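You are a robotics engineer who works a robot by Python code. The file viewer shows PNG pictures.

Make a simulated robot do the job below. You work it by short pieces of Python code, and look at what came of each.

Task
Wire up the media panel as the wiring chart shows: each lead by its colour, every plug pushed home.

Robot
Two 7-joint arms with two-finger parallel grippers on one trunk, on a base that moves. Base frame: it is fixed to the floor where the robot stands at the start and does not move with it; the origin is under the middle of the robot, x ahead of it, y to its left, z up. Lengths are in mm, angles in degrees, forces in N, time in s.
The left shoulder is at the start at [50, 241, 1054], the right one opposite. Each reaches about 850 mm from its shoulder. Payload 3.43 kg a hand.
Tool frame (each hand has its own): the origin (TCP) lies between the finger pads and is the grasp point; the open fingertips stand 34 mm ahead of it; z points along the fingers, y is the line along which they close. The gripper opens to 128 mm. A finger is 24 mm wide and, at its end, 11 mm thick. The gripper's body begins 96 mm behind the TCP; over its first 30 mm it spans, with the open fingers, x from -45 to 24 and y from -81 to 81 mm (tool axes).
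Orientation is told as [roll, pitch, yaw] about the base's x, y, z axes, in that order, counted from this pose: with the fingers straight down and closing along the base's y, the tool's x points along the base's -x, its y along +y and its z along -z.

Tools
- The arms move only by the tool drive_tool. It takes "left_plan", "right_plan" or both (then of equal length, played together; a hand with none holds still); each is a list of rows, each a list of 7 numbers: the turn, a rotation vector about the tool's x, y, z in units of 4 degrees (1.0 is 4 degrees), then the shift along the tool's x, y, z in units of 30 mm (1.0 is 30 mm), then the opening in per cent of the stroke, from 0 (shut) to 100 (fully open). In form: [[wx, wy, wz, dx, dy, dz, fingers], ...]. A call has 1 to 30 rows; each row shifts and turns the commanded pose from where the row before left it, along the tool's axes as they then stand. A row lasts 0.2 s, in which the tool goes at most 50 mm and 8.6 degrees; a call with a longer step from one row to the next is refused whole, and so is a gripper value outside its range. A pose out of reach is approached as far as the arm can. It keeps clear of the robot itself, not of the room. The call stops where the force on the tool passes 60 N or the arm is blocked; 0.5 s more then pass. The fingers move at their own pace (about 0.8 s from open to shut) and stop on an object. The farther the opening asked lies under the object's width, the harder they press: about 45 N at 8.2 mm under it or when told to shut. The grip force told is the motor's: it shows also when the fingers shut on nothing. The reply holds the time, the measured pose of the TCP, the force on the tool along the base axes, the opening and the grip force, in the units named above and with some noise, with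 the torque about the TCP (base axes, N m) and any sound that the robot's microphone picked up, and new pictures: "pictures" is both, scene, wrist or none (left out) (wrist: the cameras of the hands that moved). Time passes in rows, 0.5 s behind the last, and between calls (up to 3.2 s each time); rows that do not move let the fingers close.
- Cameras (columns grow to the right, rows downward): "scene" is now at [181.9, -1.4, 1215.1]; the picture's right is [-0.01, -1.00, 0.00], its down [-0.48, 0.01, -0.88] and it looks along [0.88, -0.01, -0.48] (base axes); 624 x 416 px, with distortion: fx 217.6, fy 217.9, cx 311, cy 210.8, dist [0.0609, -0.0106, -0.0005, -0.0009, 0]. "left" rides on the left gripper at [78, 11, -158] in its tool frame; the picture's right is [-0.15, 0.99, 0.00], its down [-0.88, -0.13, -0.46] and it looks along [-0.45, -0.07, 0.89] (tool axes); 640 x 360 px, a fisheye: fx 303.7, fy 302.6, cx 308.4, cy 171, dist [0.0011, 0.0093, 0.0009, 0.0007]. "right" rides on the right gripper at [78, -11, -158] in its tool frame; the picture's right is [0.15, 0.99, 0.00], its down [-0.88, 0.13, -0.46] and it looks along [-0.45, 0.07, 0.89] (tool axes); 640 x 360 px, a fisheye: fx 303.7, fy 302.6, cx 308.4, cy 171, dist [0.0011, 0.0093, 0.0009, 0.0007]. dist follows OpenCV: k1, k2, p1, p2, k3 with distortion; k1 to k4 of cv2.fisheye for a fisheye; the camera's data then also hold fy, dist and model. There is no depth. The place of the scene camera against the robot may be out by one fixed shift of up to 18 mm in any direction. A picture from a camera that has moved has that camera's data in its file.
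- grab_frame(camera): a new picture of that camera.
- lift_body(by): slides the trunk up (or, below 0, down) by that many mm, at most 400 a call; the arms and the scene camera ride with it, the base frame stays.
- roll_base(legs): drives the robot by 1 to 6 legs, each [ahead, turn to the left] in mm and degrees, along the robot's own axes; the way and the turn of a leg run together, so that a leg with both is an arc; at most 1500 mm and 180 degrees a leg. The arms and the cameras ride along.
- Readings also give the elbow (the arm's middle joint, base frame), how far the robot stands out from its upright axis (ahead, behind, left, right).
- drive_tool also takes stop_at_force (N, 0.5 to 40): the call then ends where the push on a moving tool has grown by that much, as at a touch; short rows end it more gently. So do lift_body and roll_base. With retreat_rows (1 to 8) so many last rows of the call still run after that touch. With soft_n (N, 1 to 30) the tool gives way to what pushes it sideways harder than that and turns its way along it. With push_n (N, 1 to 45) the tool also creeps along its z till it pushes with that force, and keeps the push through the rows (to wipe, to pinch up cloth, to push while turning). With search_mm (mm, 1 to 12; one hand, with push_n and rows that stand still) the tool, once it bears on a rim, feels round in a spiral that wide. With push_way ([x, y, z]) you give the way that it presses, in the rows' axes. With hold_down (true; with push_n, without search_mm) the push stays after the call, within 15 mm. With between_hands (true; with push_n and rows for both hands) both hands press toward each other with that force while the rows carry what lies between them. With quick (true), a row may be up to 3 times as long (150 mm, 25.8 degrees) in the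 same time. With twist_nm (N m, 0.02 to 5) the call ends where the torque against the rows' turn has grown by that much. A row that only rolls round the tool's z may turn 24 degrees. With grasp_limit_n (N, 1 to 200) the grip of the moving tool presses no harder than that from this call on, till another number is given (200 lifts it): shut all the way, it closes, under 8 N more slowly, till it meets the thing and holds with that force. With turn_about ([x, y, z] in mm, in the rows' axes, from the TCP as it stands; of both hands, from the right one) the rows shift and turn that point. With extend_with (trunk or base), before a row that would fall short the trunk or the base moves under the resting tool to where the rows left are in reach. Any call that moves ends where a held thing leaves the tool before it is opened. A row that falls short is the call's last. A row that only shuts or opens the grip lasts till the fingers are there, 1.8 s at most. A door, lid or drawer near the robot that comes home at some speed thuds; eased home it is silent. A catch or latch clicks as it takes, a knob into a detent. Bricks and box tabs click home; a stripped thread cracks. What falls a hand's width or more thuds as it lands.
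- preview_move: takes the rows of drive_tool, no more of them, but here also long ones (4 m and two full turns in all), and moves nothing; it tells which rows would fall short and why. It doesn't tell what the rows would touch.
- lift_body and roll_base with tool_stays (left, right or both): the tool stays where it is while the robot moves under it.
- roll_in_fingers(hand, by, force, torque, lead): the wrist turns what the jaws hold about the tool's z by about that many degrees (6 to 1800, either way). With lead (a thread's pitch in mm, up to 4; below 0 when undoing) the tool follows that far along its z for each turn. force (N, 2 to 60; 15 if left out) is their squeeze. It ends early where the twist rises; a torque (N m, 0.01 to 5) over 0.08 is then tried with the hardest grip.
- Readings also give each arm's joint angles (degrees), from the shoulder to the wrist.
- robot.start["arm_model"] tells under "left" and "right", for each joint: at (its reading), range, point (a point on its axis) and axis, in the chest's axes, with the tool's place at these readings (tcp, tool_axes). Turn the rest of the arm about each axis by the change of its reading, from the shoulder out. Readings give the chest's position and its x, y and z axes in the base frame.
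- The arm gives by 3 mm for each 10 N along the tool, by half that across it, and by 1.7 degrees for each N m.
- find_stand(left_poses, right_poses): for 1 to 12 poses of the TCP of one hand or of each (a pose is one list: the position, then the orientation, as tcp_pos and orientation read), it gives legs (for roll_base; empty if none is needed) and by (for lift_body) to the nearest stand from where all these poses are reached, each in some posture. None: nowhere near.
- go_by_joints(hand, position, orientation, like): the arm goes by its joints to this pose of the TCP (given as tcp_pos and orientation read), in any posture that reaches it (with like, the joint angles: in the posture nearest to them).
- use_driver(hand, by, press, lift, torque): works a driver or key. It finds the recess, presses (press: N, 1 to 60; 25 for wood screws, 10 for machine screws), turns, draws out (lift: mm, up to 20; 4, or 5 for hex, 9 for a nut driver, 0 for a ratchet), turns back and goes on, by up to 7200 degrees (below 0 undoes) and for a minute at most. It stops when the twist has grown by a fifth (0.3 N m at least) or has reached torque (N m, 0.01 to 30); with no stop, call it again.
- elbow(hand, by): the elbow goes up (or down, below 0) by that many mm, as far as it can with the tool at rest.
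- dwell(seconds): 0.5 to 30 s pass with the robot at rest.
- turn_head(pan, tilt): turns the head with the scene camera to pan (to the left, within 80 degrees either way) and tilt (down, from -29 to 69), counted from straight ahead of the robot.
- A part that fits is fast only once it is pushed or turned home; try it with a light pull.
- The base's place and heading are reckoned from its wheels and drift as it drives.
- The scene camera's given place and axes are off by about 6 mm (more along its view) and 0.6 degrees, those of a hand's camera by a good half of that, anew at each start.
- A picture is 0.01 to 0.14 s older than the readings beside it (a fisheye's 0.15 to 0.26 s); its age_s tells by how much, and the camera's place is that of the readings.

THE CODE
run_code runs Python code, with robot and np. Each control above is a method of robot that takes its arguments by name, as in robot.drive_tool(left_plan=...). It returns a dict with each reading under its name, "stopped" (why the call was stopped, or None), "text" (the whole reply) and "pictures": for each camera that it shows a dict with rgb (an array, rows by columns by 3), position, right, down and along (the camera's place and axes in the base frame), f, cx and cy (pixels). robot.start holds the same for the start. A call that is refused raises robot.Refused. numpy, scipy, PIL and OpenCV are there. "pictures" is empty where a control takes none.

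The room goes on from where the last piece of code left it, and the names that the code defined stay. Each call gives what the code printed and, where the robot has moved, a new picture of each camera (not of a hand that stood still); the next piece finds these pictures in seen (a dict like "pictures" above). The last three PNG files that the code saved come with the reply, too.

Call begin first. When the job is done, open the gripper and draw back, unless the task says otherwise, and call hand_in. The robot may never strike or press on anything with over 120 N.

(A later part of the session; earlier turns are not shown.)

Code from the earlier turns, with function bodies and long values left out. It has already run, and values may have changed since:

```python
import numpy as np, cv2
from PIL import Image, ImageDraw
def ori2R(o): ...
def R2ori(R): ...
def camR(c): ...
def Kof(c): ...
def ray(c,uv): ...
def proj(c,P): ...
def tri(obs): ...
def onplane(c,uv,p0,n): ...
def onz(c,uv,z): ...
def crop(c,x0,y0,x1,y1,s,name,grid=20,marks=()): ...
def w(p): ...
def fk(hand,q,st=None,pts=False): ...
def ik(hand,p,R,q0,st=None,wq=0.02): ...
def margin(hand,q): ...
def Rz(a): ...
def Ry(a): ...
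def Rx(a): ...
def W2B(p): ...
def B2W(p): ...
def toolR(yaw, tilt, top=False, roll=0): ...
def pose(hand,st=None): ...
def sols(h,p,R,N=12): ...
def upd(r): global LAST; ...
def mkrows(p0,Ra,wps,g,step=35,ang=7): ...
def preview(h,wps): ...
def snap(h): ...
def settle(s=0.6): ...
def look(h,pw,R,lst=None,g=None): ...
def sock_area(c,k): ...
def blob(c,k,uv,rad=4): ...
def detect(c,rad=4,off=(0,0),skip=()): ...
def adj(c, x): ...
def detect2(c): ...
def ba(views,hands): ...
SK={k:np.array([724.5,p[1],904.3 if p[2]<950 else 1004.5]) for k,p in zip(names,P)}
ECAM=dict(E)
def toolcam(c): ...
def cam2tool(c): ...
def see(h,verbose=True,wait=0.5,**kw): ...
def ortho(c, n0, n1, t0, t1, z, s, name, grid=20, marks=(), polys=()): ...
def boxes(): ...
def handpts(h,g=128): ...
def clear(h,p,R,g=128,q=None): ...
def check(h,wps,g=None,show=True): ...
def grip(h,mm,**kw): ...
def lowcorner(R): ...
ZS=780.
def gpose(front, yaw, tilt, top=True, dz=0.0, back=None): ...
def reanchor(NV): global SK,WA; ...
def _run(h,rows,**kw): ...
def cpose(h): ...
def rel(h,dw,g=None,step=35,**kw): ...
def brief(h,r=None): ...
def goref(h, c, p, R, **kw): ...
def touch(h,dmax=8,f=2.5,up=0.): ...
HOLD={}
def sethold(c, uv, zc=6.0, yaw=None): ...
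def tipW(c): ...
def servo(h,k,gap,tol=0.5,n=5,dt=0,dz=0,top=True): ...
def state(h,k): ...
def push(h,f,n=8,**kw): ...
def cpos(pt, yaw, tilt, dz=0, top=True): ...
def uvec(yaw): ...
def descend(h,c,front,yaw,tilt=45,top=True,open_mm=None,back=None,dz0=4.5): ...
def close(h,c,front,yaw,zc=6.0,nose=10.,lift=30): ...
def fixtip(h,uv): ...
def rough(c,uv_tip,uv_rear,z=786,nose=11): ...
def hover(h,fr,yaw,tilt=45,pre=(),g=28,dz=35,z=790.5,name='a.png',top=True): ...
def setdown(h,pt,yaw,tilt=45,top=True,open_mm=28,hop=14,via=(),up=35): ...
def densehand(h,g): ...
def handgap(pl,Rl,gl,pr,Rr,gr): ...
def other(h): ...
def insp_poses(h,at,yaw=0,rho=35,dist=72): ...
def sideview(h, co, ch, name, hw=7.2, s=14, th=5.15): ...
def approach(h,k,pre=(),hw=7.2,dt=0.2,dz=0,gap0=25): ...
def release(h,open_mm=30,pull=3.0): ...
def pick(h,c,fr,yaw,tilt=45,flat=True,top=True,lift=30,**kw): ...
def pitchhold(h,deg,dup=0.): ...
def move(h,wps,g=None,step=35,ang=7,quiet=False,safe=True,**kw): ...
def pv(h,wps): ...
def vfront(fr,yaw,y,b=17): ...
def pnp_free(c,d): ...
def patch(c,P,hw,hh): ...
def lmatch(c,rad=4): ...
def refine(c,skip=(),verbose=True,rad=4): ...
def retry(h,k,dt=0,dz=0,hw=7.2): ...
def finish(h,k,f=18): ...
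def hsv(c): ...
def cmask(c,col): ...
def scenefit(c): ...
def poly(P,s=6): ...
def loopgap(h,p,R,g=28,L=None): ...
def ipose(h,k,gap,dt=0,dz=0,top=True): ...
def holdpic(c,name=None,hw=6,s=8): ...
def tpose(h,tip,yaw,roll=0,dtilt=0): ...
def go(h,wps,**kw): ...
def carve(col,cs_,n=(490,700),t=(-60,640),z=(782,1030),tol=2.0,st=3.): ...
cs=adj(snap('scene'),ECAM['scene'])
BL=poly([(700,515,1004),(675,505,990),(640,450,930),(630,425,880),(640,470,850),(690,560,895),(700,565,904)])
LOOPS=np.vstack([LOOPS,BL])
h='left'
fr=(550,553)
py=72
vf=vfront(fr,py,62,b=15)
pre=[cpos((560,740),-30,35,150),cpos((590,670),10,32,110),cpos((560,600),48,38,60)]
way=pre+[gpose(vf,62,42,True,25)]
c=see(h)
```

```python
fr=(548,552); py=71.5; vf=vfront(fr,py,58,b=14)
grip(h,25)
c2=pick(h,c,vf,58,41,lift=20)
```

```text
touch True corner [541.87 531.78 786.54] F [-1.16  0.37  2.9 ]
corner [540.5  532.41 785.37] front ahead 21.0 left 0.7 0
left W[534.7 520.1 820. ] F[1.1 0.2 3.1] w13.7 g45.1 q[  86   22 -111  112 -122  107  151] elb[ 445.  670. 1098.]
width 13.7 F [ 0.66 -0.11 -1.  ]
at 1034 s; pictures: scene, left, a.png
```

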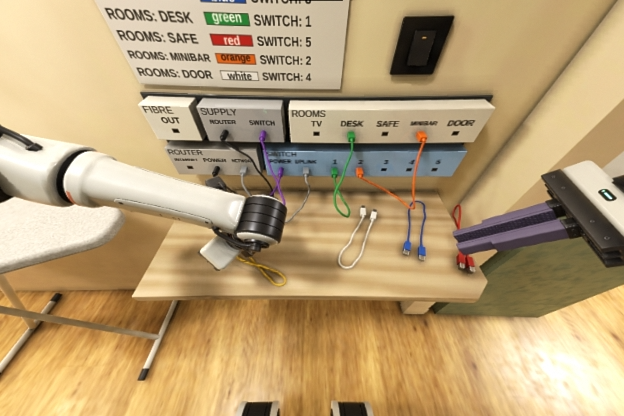

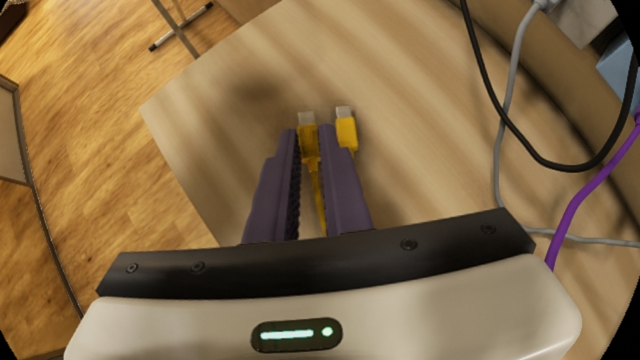

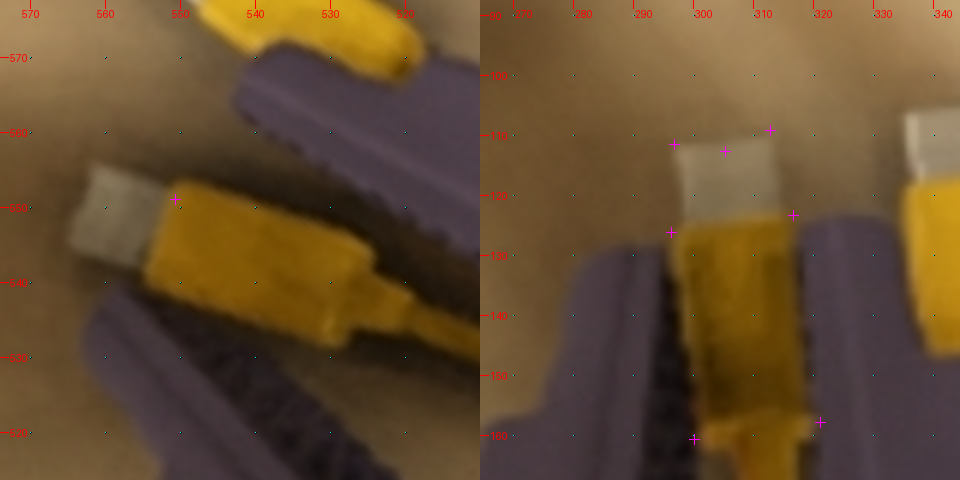

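```python
move(h,[cpos((555,580),50,41,22),cpos((575,610),40,42,14)],step=8,ang=4,quiet=True)
touch(h,dmax=14); grip(h,26); rel(h,(0,0,14),step=7); c=see(h)
ortho(c,530,630,520,650,790.7,7,'a.png',grid=10)
```

```text
touch True corner [574.46 609.32 786.56] F [-0.32  0.01  0.  ]
pic 286 marks 0 res 0.00 x [0. 0. 0. 0. 0. 0.] tcpW [563.96 602.12 834.58]
at 1041 s; pictures: scene, left, a.png
```

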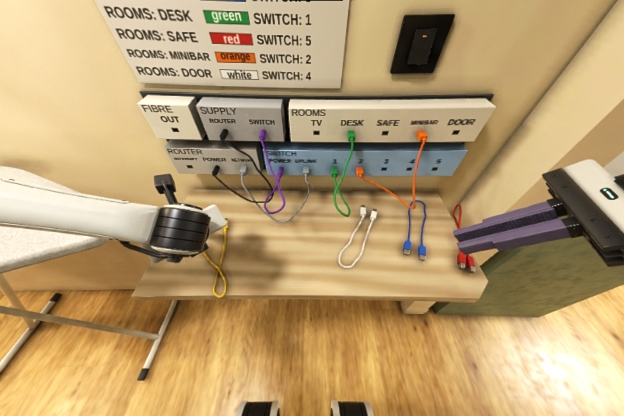

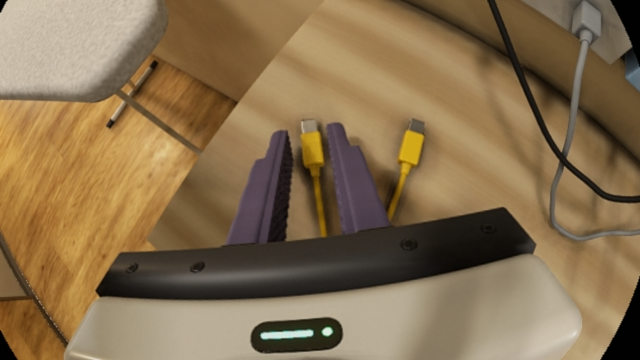

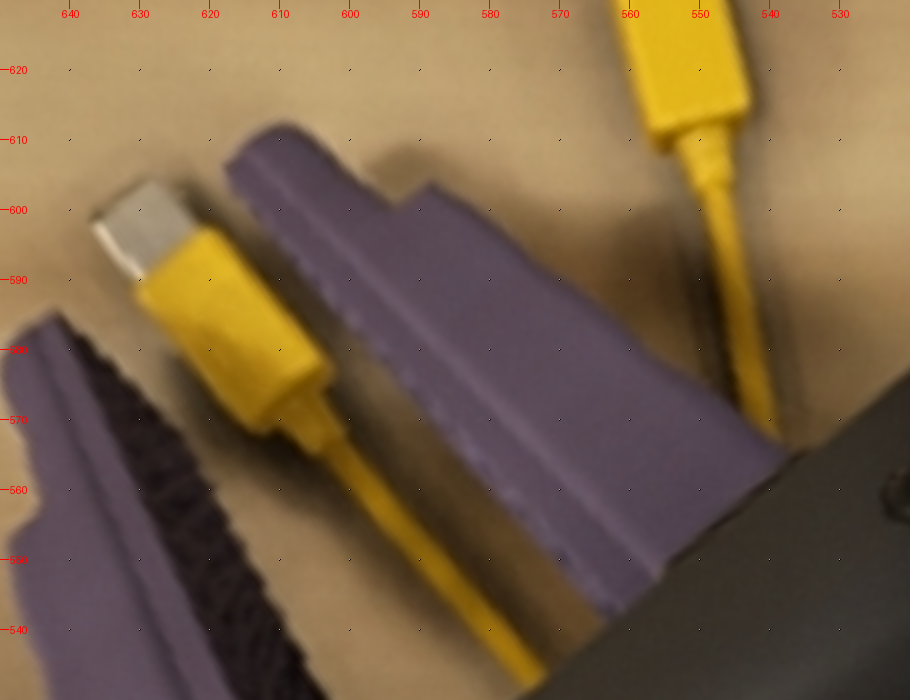

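```python
c2=pick(h,c,(592.8,624.8),40,43,lift=25)
```

```text
touch True corner [577.83 612.01 780.7 ] F [0.36 0.53 0.5 ]
corner [577.98 613.46 780.16] front ahead 18.6 left -0.8 0
left W[567.  602.8 813.9] F[-0.1 -0.6 -0.1] w13.7 g45.1 q[  94   40 -124  121 -138   90  133] elb[ 398.  761. 1131.]
width 13.7 F [-0.28  0.23 -0.7 ]
at 1048 s; pictures: scene, left, a.png
```

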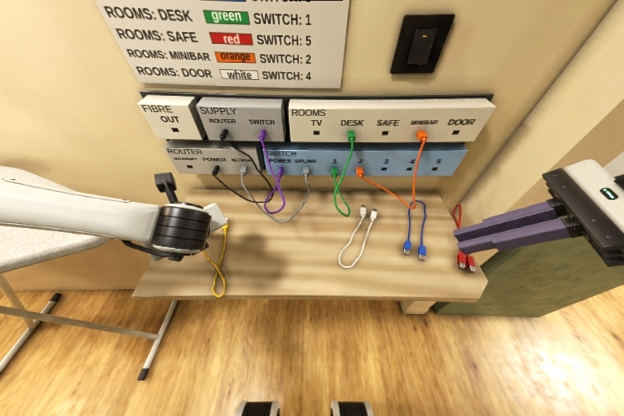

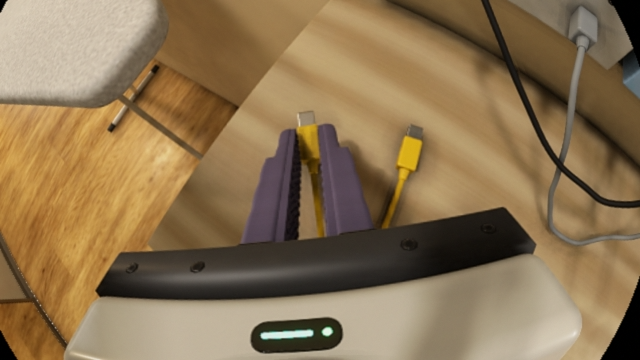

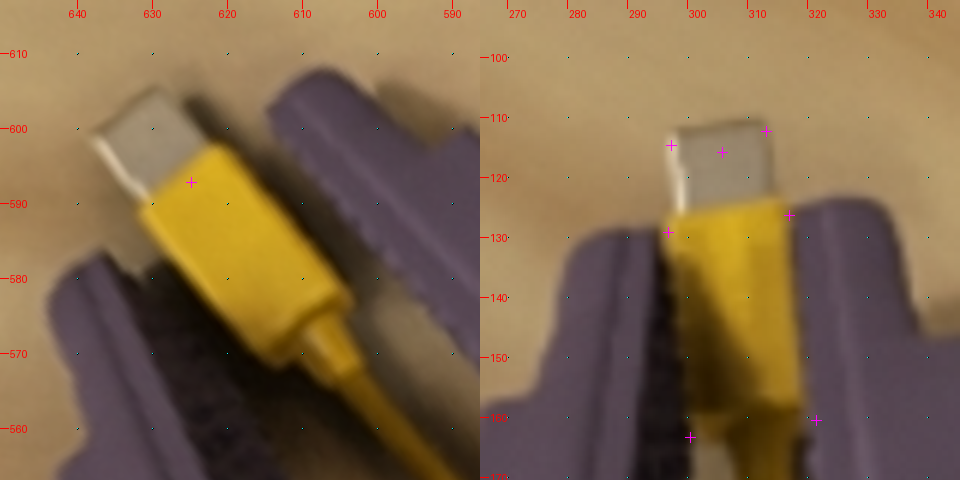

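```python
HOLD[h]['tip']=HOLD[h]['tip']+1.5*HOLD[h]['u']
pre=[tpose(h,(640,640,880),18)]
print(pv(h,pre+[ipose(h,'internet',25),ipose(h,'internet',-12)]),loopgap(h,*ipose(h,'internet',-12),g=30))
d=approach(h,'internet',pre=pre); print(d)
```

```text
every row is in reach (42, array([-12.,  34.,   8.]), array([700., 565., 904.]))
check [(39.3, ('panel', 'finger')), (59.5, ('shelf', 'finger')), (79.8, ('wall', 'finger')), (105.9, ('panel', 'cam'))] ikerr 0.0 margin 15 q [ 115.   64. -123.  118. -126.   53.   68.]
servo 6 err [21.67 -0.42  0.43] yaw 0.1 pitch 0.3 roll 0.1
servo 6 err [-1.55  0.71  0.8 ] yaw -0.4 pitch -0.4 roll -0.3
servo 6 err [ 0.34 -0.32 -0.08] yaw -0.4 pitch -0.4 roll -0.2
left W[684.5 635.5 932.8] F[-1.6 -1.2  1.3] w13.7 g45.1 q[ 113   60 -122  110 -122   50   64] elb[ 309.  832. 1178.] | stopped in row 18 (left hand): the force on the tool changed by as much as was asked; the commanded pose now lies on the row's line, as far along as the tool got
nose - socket [ 5.39  0.25 -0.44] 4 F [ 0.15 -2.15  2.1 ]
[ 5.39  0.25 -0.44]
at 1059 s; pictures: scene, left, a.png
```

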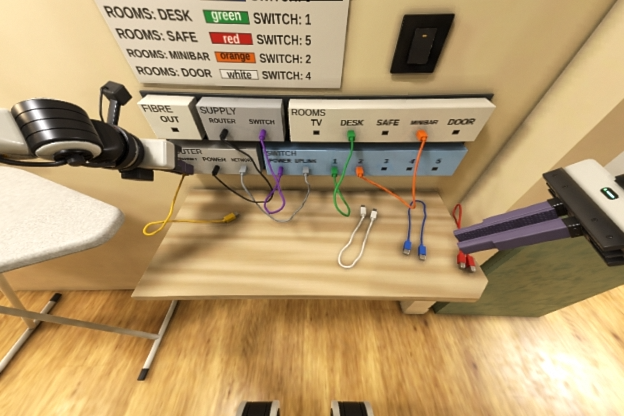

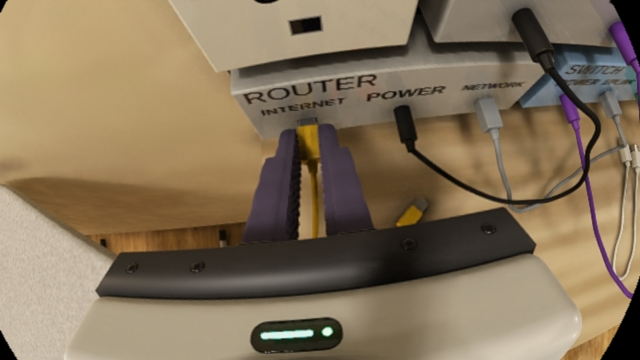

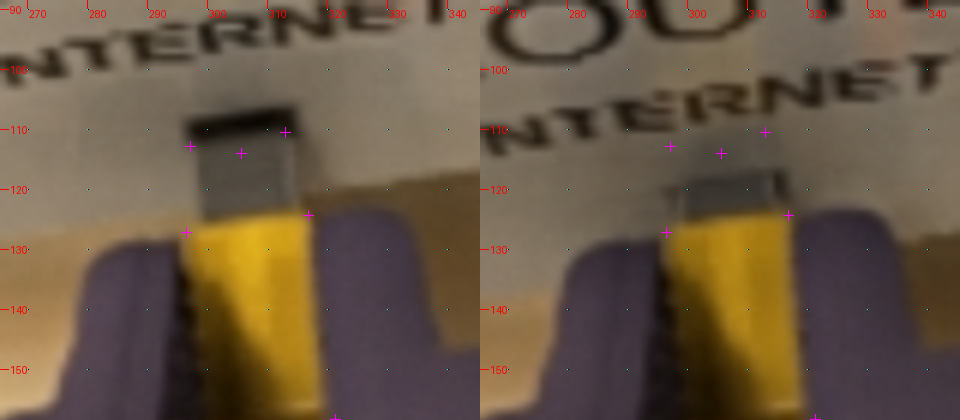

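```python
finish(h,'internet')
c=see(h); cs=adj(snap('scene'),ECAM['scene']); ortho(cs,520,770,440,760,786,3.2,'a.png',grid=20)
```

```text
left W[689.3 635.6 932.3] F[-18.2  -1.2   5. ] w13.7 g45.6 q[ 112   58 -121  108 -120   50   64] elb[ 317.  828. 1177.] | heard: snap
nose - socket [11.16  0.35 -0.45] 3 F [-19.49  -0.68   5.3 ]
pull [ 4.85 -3.09  0.2 ] moved [-0.26 -0.19 -1.6 ] []
re-push [-11.28  -1.45   3.3 ]
left W[689.  637.5 929.7] F[-0.2  0.3  0.7] w29.5 g0.1 q[ 112   60 -120  109 -122   50   64] elb[ 315.  833. 1174.]
pic 296 marks 6 res 0.39 x [-1.55 -0.15 -1.41 -0.11  0.03  0.05] tcpW [639.77 637.87 995.96]
at 1069 s; pictures: scene, left, b.png, a.png
```

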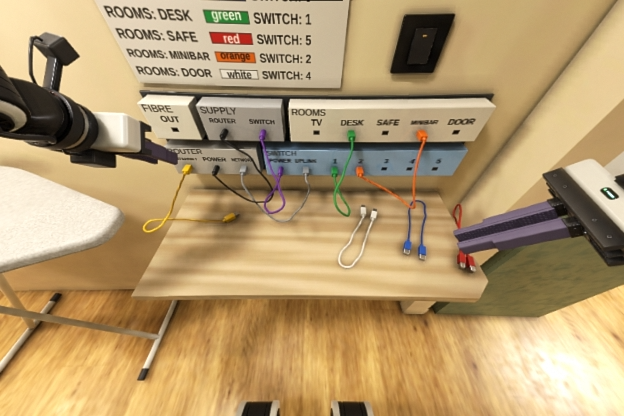

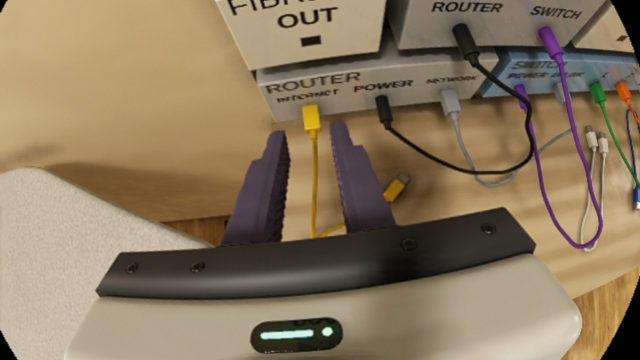

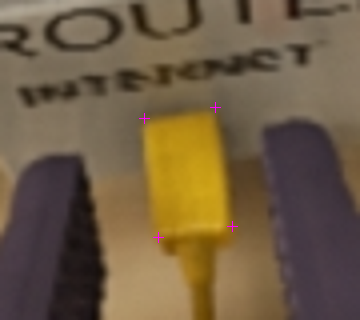

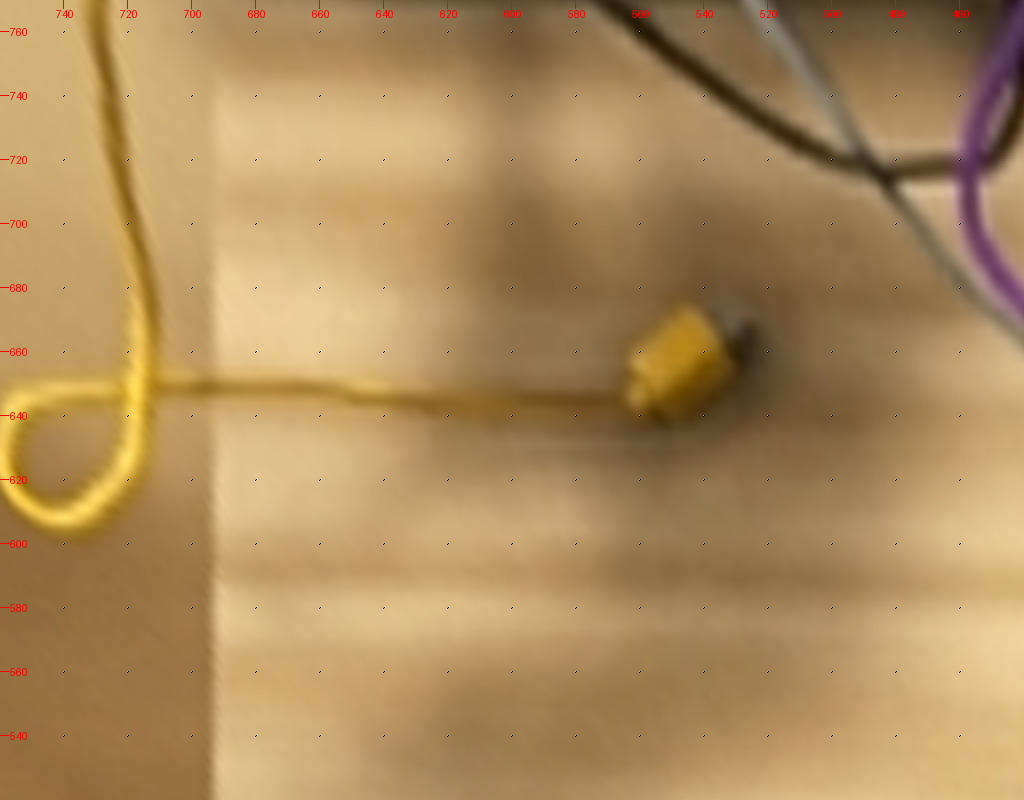

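```python
V=[]
for w in [cpos((600,610),-35,22,170),cpos((585,560),5,18,170)]:
    print(loopgap(h,*w)); go(h,[w],step=20,quiet=True); V.append(see(h))
Image.fromarray(np.vstack([cv2.resize(v['rgb'][:260,100:560],None,fx=2.4,fy=2.4,interpolation=cv2.INTER_CUBIC) for v in V])).save('a.png')
```

```text
(102, array([ 12., -25.,  34.]), array([700., 565., 904.]))
pic 298 marks 3 res 0.28 x [-0.45  0.52 -1.43 -0.02  0.11 -0.03] tcpW [598.7  611.5  986.66]
(74, array([12., 33.,  8.]), array([668., 494., 978.]))
pic 299 marks 0 res 0.00 x [0. 0. 0. 0. 0. 0.] tcpW [588.38 559.81 982.85]
at 1073 s; pictures: scene, left, a.png
```

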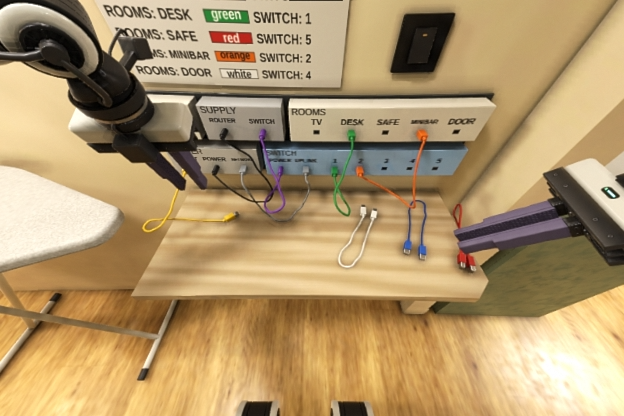

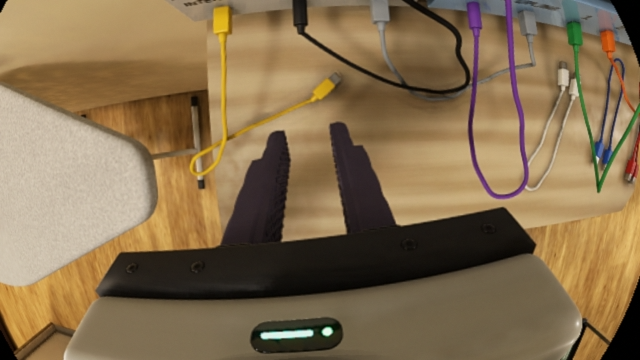

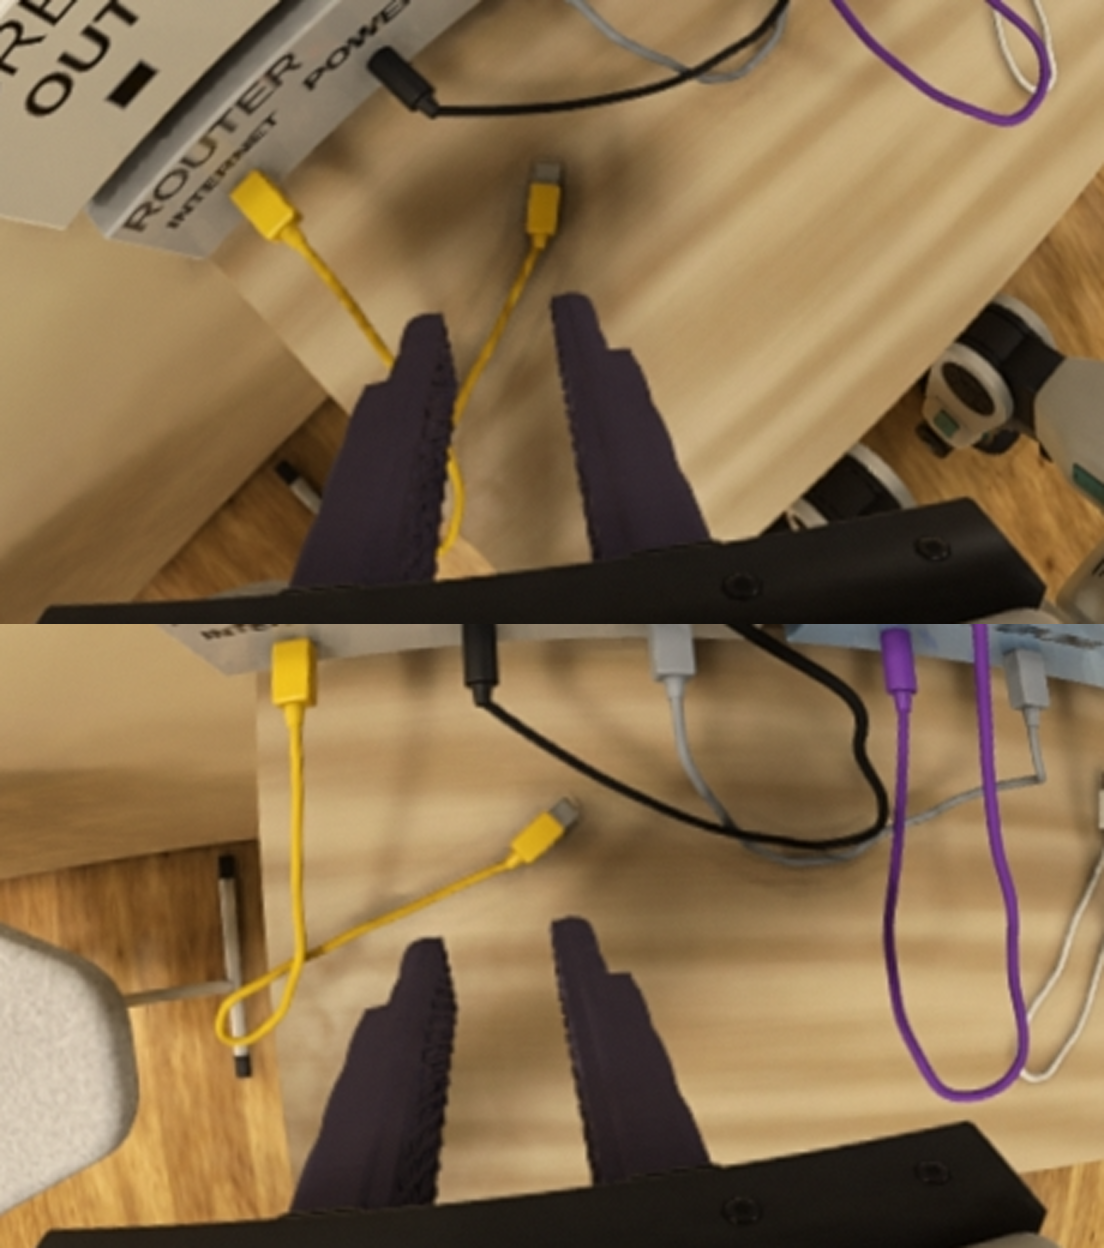

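```python
cs=adj(snap('scene'),ECAM['scene'])
A=lambda x,y:(100+x/2.4-.3,y/2.4-.3); Bq=lambda x,y:(100+x/2.4-.3,(y-624)/2.4-.3)
for nm,a,b in (('tip',A(547,165),Bq(574,806)),('rear',A(541,234),Bq(521,851))):
    P,e=tri([(V[0],a),(V[1],b)]); print(nm,B2W(P),e)
for nm,a,b in (('curl',(147,231),Bq(232,1041)),('cross',(166,220),Bq(300,960))):
    P,e=tri([(cs,a),(V[1],b)]); print(nm,B2W(P),e)
_cm=cmask
def cmask(c,col):
    Hh,S,Vv=hsv(c).transpose(2,0,1)
    if col=='yellow': return (Hh>17)&(Hh<30)&(S>175)&(Vv>110)
    if col=='blue': return (Hh>100)&(Hh<125)&(S>120)
    if col=='red': return ((Hh<4)|(Hh>172))&(S>150)
    return _cm(c,col)
P=carve('yellow',[cs,V[1]],n=(520,700),t=(520,740),z=(782,920),tol=1.2,st=2.5)
for n in range(530,700,15):
    Q=P[(P[:,0]>=n)&(P[:,0]<n+5)]
    for m_ in (Q[:,2]>840,Q[:,2]<=840):
        if m_.any(): print(n,m_.sum(),Q[m_].min(0),Q[m_].max(0))
ortho(V[1],610,700,500,600,790.7,7,'a.png',grid=10)
```

```text
tip [672.5  524.66 761.79] [array([-0.1, -0. ]), array([0. , 0.1])]
rear [647.17 554.74 761.39] [array([-1. , -0.8]), array([0.3, 1.2])]
curl [564.51 693.17 843.31] [array([-1.1,  0.1]), array([ 1.4, -0.8])]
cross [597.84 660.27 843.21] [array([ 1.9, -0.3]), array([-2.7,  1.8])]
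560 41 [560. 680. 842.] [562.5 700.  857. ]
560 15 [562.5 682.5 837. ] [562.5 700.  839.5]
575 105 [575. 660. 842.] [577.5 705.  874.5]
575 82 [575.  667.5 817. ] [577.5 715.  839.5]
590 75 [590.  652.5 842. ] [592.5 685.  864.5]
590 70 [590.  667.5 812. ] [592.5 697.5 839.5]
605 84 [605. 625. 842.] [607.5 657.5 904.5]
605 29 [605.  650.  829.5] [607.5 662.5 839.5]
620 44 [620.  637.5 847. ] [622.5 657.5 892. ]
620 20 [620.  597.5 804.5] [622.5 667.5 824.5]
635 41 [635. 635. 862.] [637.5 652.5 897. ]
635 92 [635.  550.  784.5] [637.5 585.  807. ]
650 28 [650. 635. 872.] [652.5 647.5 897. ]
650 164 [650. 535. 782.] [652.5 560.  809.5]
665 1 [665.  645.  879.5] [665.  645.  879.5]
665 18 [665.  537.5 782. ] [667.5 545.  792. ]
680 4 [680.  627.5 909.5] [682.5 630.  914.5]
695 46 [695.  627.5 894.5] [697.5 640.  919.5]
at 1073 s; pictures: a.png
```

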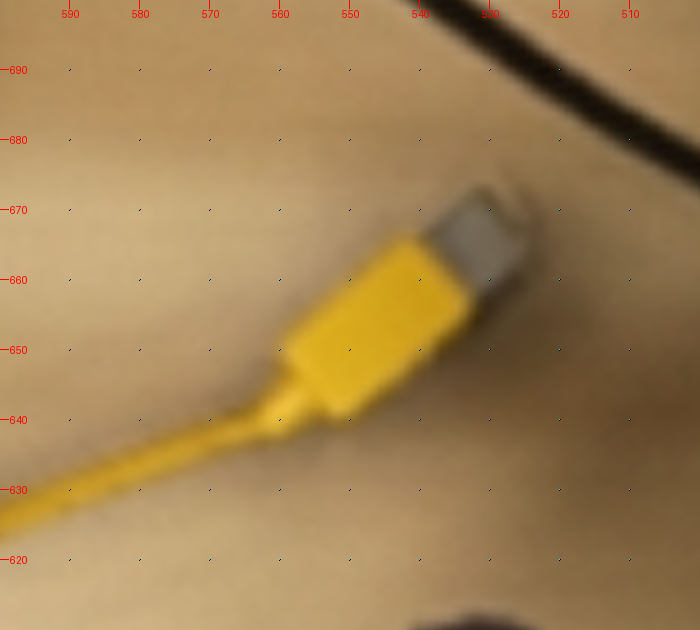

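```python
YL=poly([(700,636,904),(650,640,888),(605,650,865),(575,670,852),(563,693,845),(590,680,825),(620,610,805)])
fr=(661,537); py=-48
for yaw in (-28,-36,-44):
    for tilt in (24,28,32,38):
        p,R=gpose(vfront(fr,py,yaw),yaw,tilt,True,0)
        print(yaw,tilt,loopgap(h,p,R,L=YL),loopgap(h,p,R),clear(h,p,R,28)[1])
for tilt in (24,28,32):
    R=toolR(0,tilt,True); print(tilt,clear(h,W2B(SK['out']+[12,0,0])-R@np.array([21,0,43.]),R,30)[:3])
```

```text
-28 24 (18, array([-10., -81., -96.]), array([640., 642., 883.])) (24, array([  80.,   12., -170.]), array([675., 505., 990.])) (56.1, 'panel', 'cam')
-28 28 (19, array([-45.  , -60.75, -96.  ]), array([601., 653., 863.])) (38, array([  80.,   12., -170.]), array([675., 505., 990.])) (68.6, 'panel', 'body')
-28 32 (15, array([-45.  , -60.75, -96.  ]), array([596., 656., 861.])) (51, array([ 12.,  33., -18.]), array([653., 494., 862.])) (75.9, 'panel', 'body')
-28 38 (11, array([-45.  , -60.75, -96.  ]), array([588., 661., 858.])) (55, array([12., 33., -5.]), array([653., 494., 862.])) (82.1, 'shelf', 'body')
-36 24 (15, array([-10., -81., -96.]), array([650., 640., 888.])) (26, array([  80.,   12., -170.]), array([675., 505., 990.])) (49.4, 'panel', 'body')
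-36 28 (14, array([-45.  , -60.75, -96.  ]), array([610., 649., 868.])) (40, array([  80.,   12., -170.]), array([675., 505., 990.])) (56.3, 'panel', 'body')
-36 32 (12, array([-45.  , -60.75, -96.  ]), array([601., 653., 863.])) (54, array([  80.,   12., -170.]), array([675., 505., 990.])) (63.0, 'panel', 'body')
-36 38 (7, array([-45.  , -60.75, -96.  ]), array([592., 659., 859.])) (59, array([12., 33., -5.]), array([653., 494., 862.])) (72.6, 'panel', 'body')
-44 24 (12, array([-10., -81., -96.]), array([667., 639., 893.])) (27, array([  80.,   12., -170.]), array([675., 505., 990.])) (38.3, 'panel', 'body')
-44 28 (10, array([-10.  , -60.75, -96.  ]), array([650., 640., 888.])) (42, array([  80.,   12., -170.]), array([675., 505., 990.])) (44.5, 'panel', 'body')
-44 32 (8, array([-45. , -40.5, -96. ]), array([605., 650., 865.])) (56, array([  80.,   12., -170.]), array([675., 505., 990.])) (50.4, 'panel', 'body')
-44 38 (2, array([-45. , -40.5, -96. ]), array([596., 656., 861.])) (63, array([12., 33., -5.]), array([653., 494., 862.])) (58.9, 'panel', 'body')
24 [(-0.3, 'panel', 'finger'), (31.0, 'wall', 'cam'), (40.2, 'wall', 'finger')]
28 [(-0.0, 'panel', 'finger'), (40.5, 'wall', 'finger'), (46.2, 'wall', 'cam')]
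32 [(0.2, 'panel', 'finger'), (40.7, 'wall', 'finger'), (61.1, 'wall', 'cam')]
at 1073 s; pictures: none, as the robot has not moved
```

```python
vf=vfront(fr,py,-34,b=14)
way=[gpose(vf,-34,28,True,120),gpose(vf,-34,28,True,26)]
print([loopgap(h,*w)[0] for w in way]); grip(h,28)
go(h,way,step=12,quiet=True); brief(h); c=see(h)
ortho(c,620,690,510,580,790.7,9,'a.png',grid=10,marks=[fr])
```

```text
[22, 40]
left W[639.5 556.  840.9] F[0.2 0.1 0. ] w28.0 g0.1 q[ 103   53 -121  104  -96   41   20] elb[ 349.  812. 1160.]
pic 301 marks 0 res 0.00 x [0. 0. 0. 0. 0. 0.] tcpW [640.3  556.07 840.05]
at 1078 s; pictures: scene, left, a.png
```

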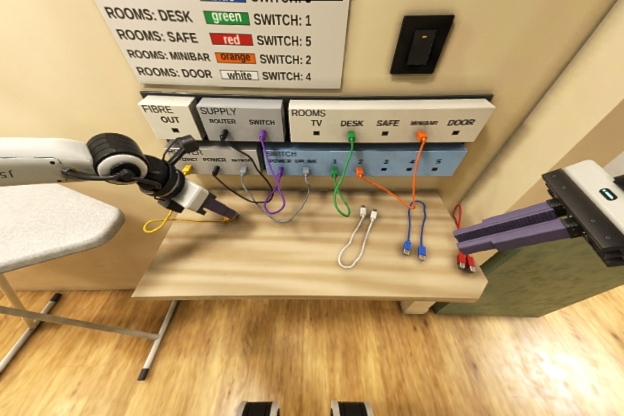

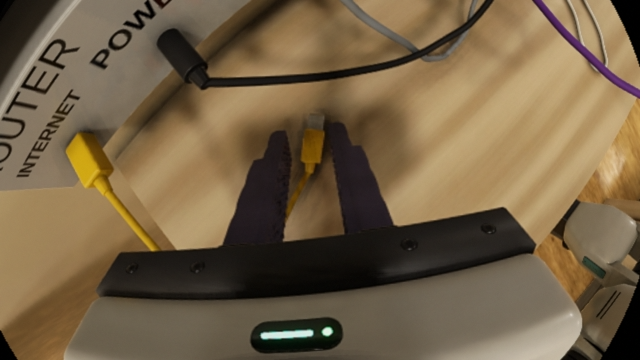

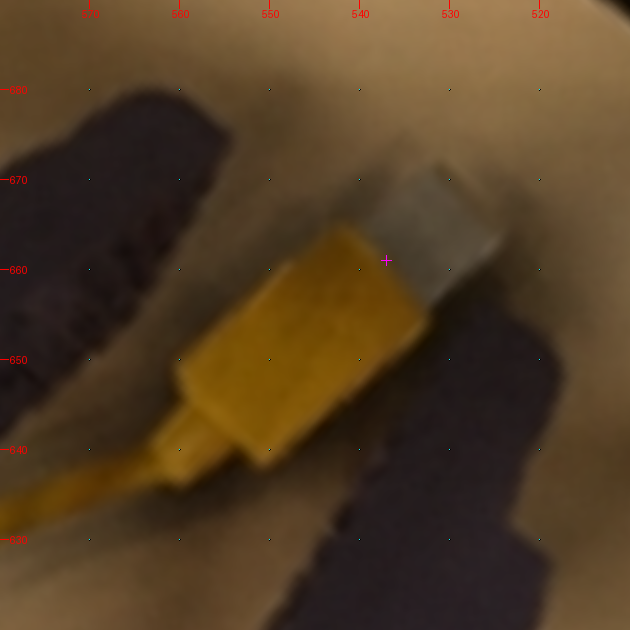

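```python
fr=(659.8,537); vf=vfront(fr,-48,-36,b=14)
c2=pick(h,c,vf,-36,28,lift=25)
```

```text
touch False corner [642.67 551.46 780.26] F [-0.59  0.55  2.9 ]
corner [642.88 552.9  778.  ] front ahead 23.3 left -0.0 0
left W[638.2 554.6 815.9] F[-1.4  0.6  4.7] w13.8 g44.7 q[ 100   53 -122  102  -98   38   18] elb[ 350.  810. 1148.]
width 13.8 F [ 0.03 -0.1   0.2 ]
at 1085 s; pictures: scene, left, a.png
```

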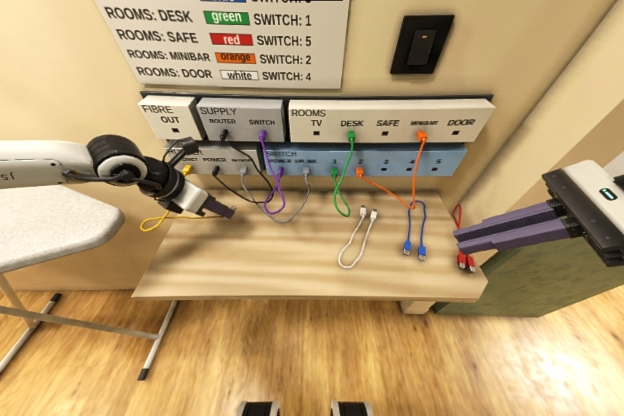

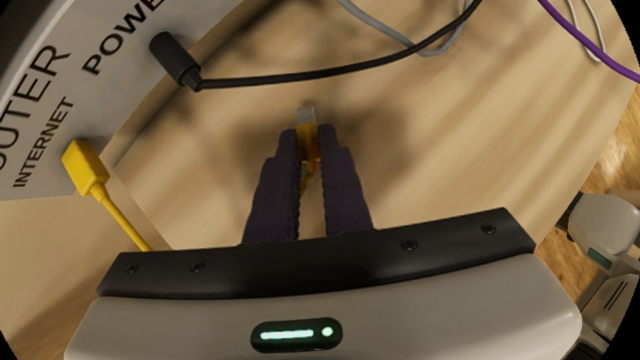

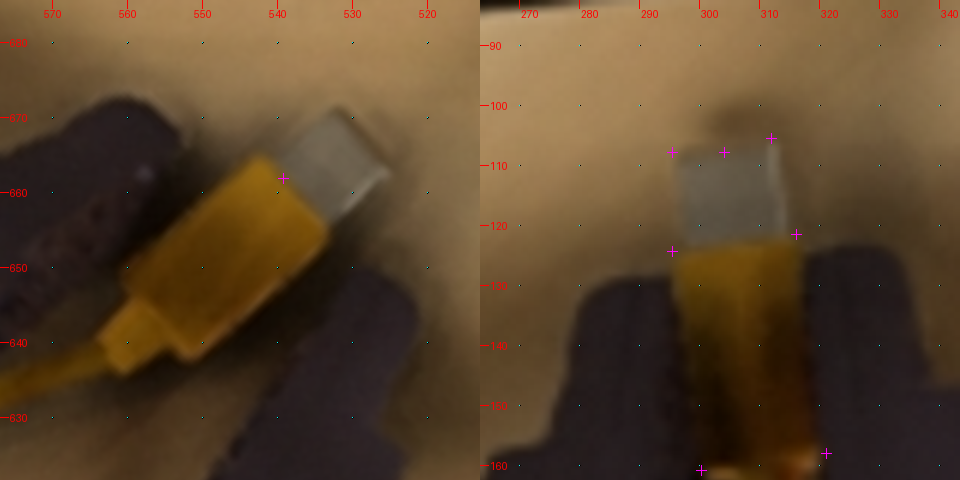

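```python
pre=[tpose(h,(635,550,870),-28),tpose(h,(630,585,980),-10)]
print([loopgap(h,*w,g=14)[0] for w in pre]); t=pv(h,pre+[ipose(h,'out',25),ipose(h,'out',-12)]); print(t)
if 'every row' in t: d=approach(h,'out',pre=pre); print(d)
```

```text
[57, 90]
every row is in reach
check [(39.0, ('panel', 'finger')), (53.7, ('shelf', 'finger')), (79.5, ('wall', 'finger')), (82.5, ('panel', 'body'))] ikerr 0.0 margin 25 q [ 124.   55. -113.  101.  -90.   72.   46.]
servo 4 err [20.36 -1.64  0.63] yaw -0.1 pitch 0.0 roll -0.1
servo 2 err [1.06 0.38 0.92] yaw -0.1 pitch -0.0 roll -0.2
servo 1 err [-0.72  1.63 -0.15] yaw -0.2 pitch 0.0 roll -0.1
servo 2 err [-0.09 -0.55 -0.6 ] yaw -0.1 pitch 0.0 roll -0.0
servo 2 err [-0.09  0.4  -0.4 ] yaw -0.1 pitch 0.0 roll -0.0
left W[ 691.3  624.6 1036. ] F[-1.6 -0.1  0. ] w13.8 g44.7 q[ 123   50 -114   93  -88   69   42] elb[ 334.  797. 1231.] | stopped in row 20 (left hand): the force on the tool changed by as much as was asked; the commanded pose now lies on the row's line, as far along as the tool got
nose - socket [ 5.05 -0.43 -1.55] 0 F [-0.79  0.17  0.7 ]
[ 5.05 -0.43 -1.55]
at 1099 s; pictures: scene, left, a.png
```

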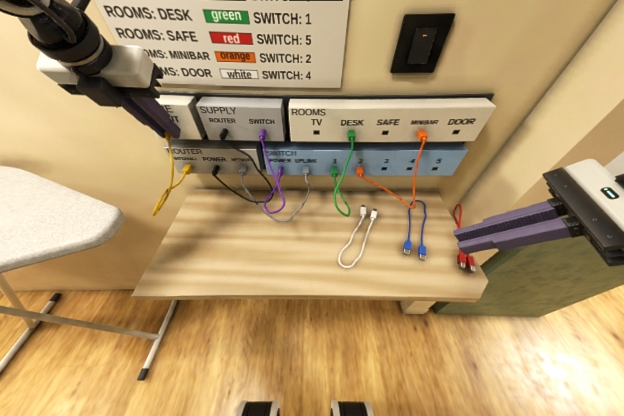

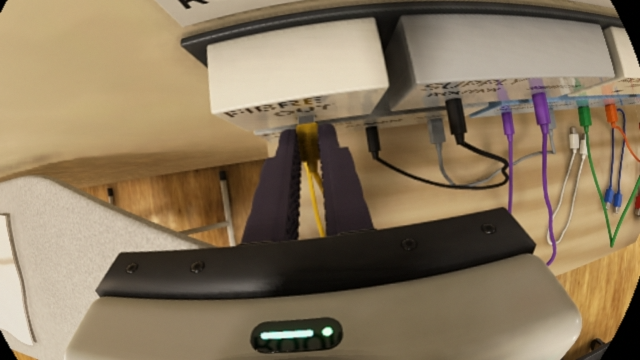

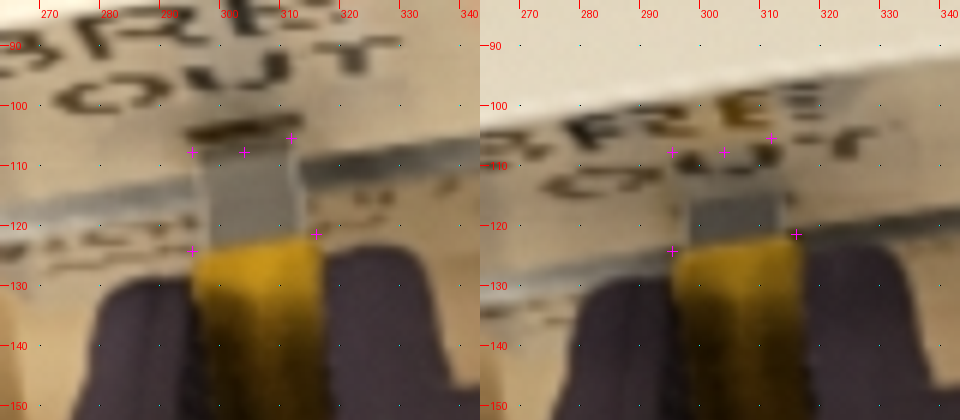

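```python
finish(h,'out')
```

```text
left W[ 696.4  624.6 1035.6] F[-17.2  -0.3   0.8] w13.8 g44.7 q[ 122   48 -114   89  -86   70   40] elb[ 342.  790. 1232.] | heard: snap
nose - socket [11.88  0.03 -1.85] 0 F [-17.12  -0.56   1.3 ]
pull [ 5.94 -0.54 -0.1 ] moved [ 0.32 -0.01 -0.2 ] []
re-push [-11.13   0.38   1.5 ]
left W[ 697.9  625.8 1034.4] F[ 1.3 -0.2  0.4] w29.8 g0.1 q[ 122   49 -114   91  -88   69   41] elb[ 338.  799. 1230.]
at 1109 s; pictures: scene, left, b.png
```

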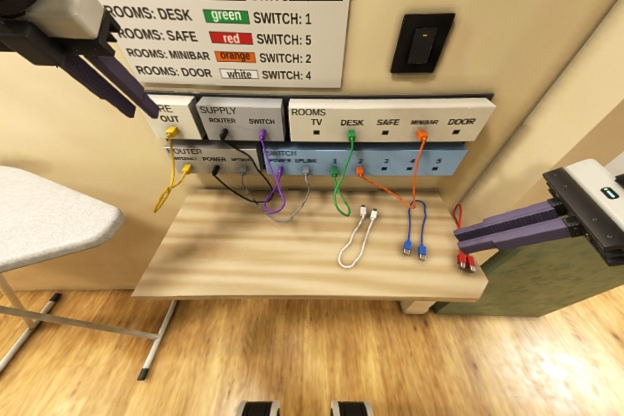

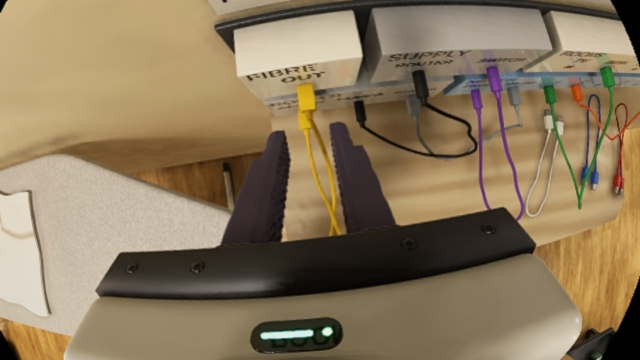

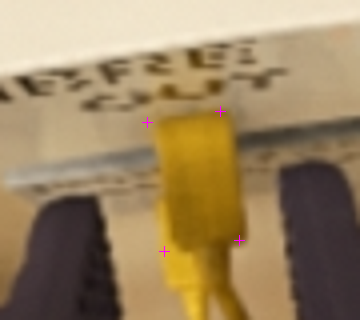

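```python
rel('left',(-20,0,30)); go('left',[(W2B((520,670,1130)),toolR(-40,35,True)),(W2B((440,670,1020)),toolR(-68,50,True))],step=20,quiet=True); brief('left')
h='right'; V=[]
for w in [cpos((510,-10),40,25,120),cpos((560,-50),10,25,90)]:
    print(loopgap(h,*w)); check(h,[w]); go(h,[w],g=60/1.28,step=20,quiet=True); V.append(see(h))
Image.fromarray(np.vstack([cv2.resize(v['rgb'][:260,60:580],None,fx=2.2,fy=2.2,interpolation=cv2.INTER_CUBIC) for v in V])).save('a.png')
```

```text
left W[ 443.2  669.  1017.7] F[-0.2 -0.5  0.2] w29.8 g0.1 q[ 132  109 -113  118  -52   80  -52] elb[  94.  872. 1063.]
(135, array([12., 25., 34.]), array([642.,  70., 879.]))
check [(116.3, ('stub', 'body')), (120.0, ('shelf', 'finger')), (156.8, ('stub', 'wrist')), (166.8, ('stub', 'arm'))] ikerr 0.0 margin 21 q [ 114.   90. -109.  123.  -84.   70.   -8.]
pic 313 marks 0 res 0.00 x [0. 0. 0. 0. 0. 0.] tcpW [512.02 -13.8  938.21]
(110, array([ 12., -25.,  34.]), array([639.,  66., 856.]))
check [(86.9, ('stub', 'finger')), (87.0, ('stub', 'body')), (90.0, ('shelf', 'finger')), (115.3, ('stub', 'cam'))] ikerr 0.0 margin 23 q [ 107.   85. -109.  118. -100.   65.   26.]
pic 314 marks 0 res 0.00 x [0. 0. 0. 0. 0. 0.] tcpW [558.95 -51.11 907.34]
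at 1117 s; pictures: scene, right, left, a.png
```

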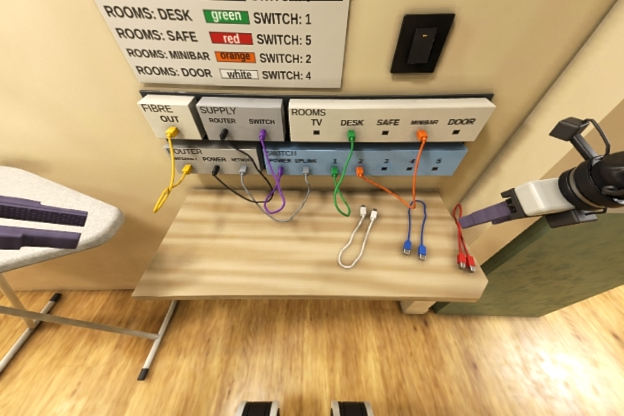

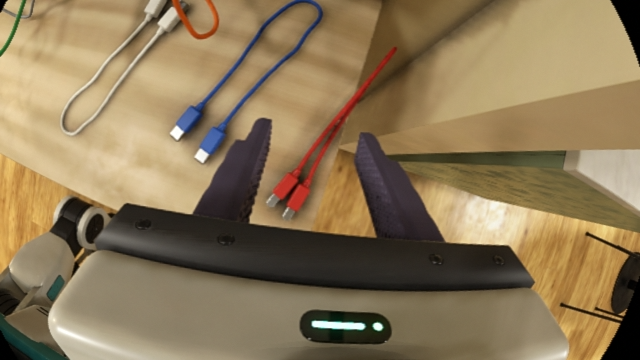

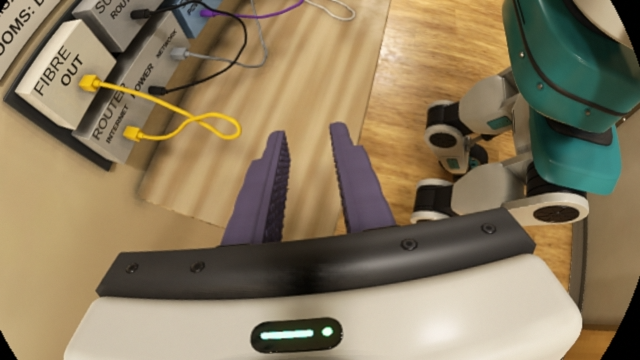

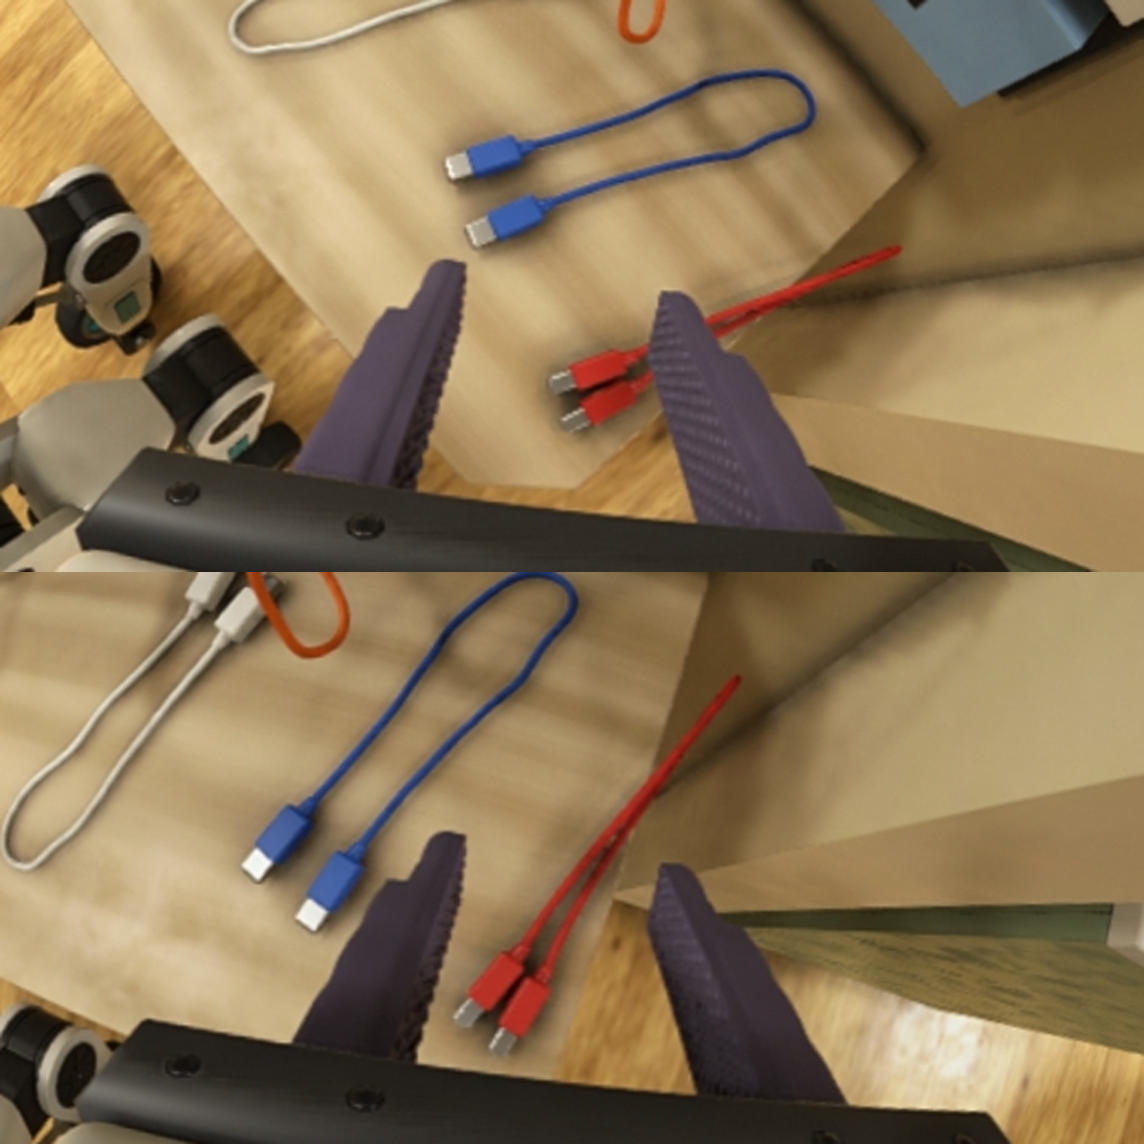

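```python
ortho(V[1],500,620,-80,110,790.7,5.5,'a.png',grid=10)
def vpose(pt,yaw,dz):
    R=toolR(yaw,0,True); return W2B((pt[0],pt[1],ZS+dz+34)),R
way=[vpose((520,0),60,110),vpose((500,50),120,90),vpose((500,63),163,70),vpose((556,63),163,25),vpose((556,63),163,0),vpose((450,75),170,15),vpose((450,100),165,90),vpose((460,240),100,100),vpose((480,330),30,100),vpose((545,335),0,80),vpose((530,335),0,0)]
print(pv(h,way)); print([loopgap(h,*w,g=60)[0] for w in way])
for i in (3,5,7,9,11): check(h,way[:i],g=50)
```

```text
Traceback (most recent call last):
  File "code183", line 5, in <module>
    print(pv(h,way)); print([loopgap(h,*w,g=60)[0] for w in way])
          ~~^^^^^^^
  File "code83", line 4, in pv
    return robot.preview_move(**{h+'_plan':rows})['text']
           ~~~~~~~~~~~~~~~~~~^^^^^^^^^^^^^^^^^^^^
Refused: the rows must be a list of 1 to 30 entries
at 1117 s; pictures: a.png
```

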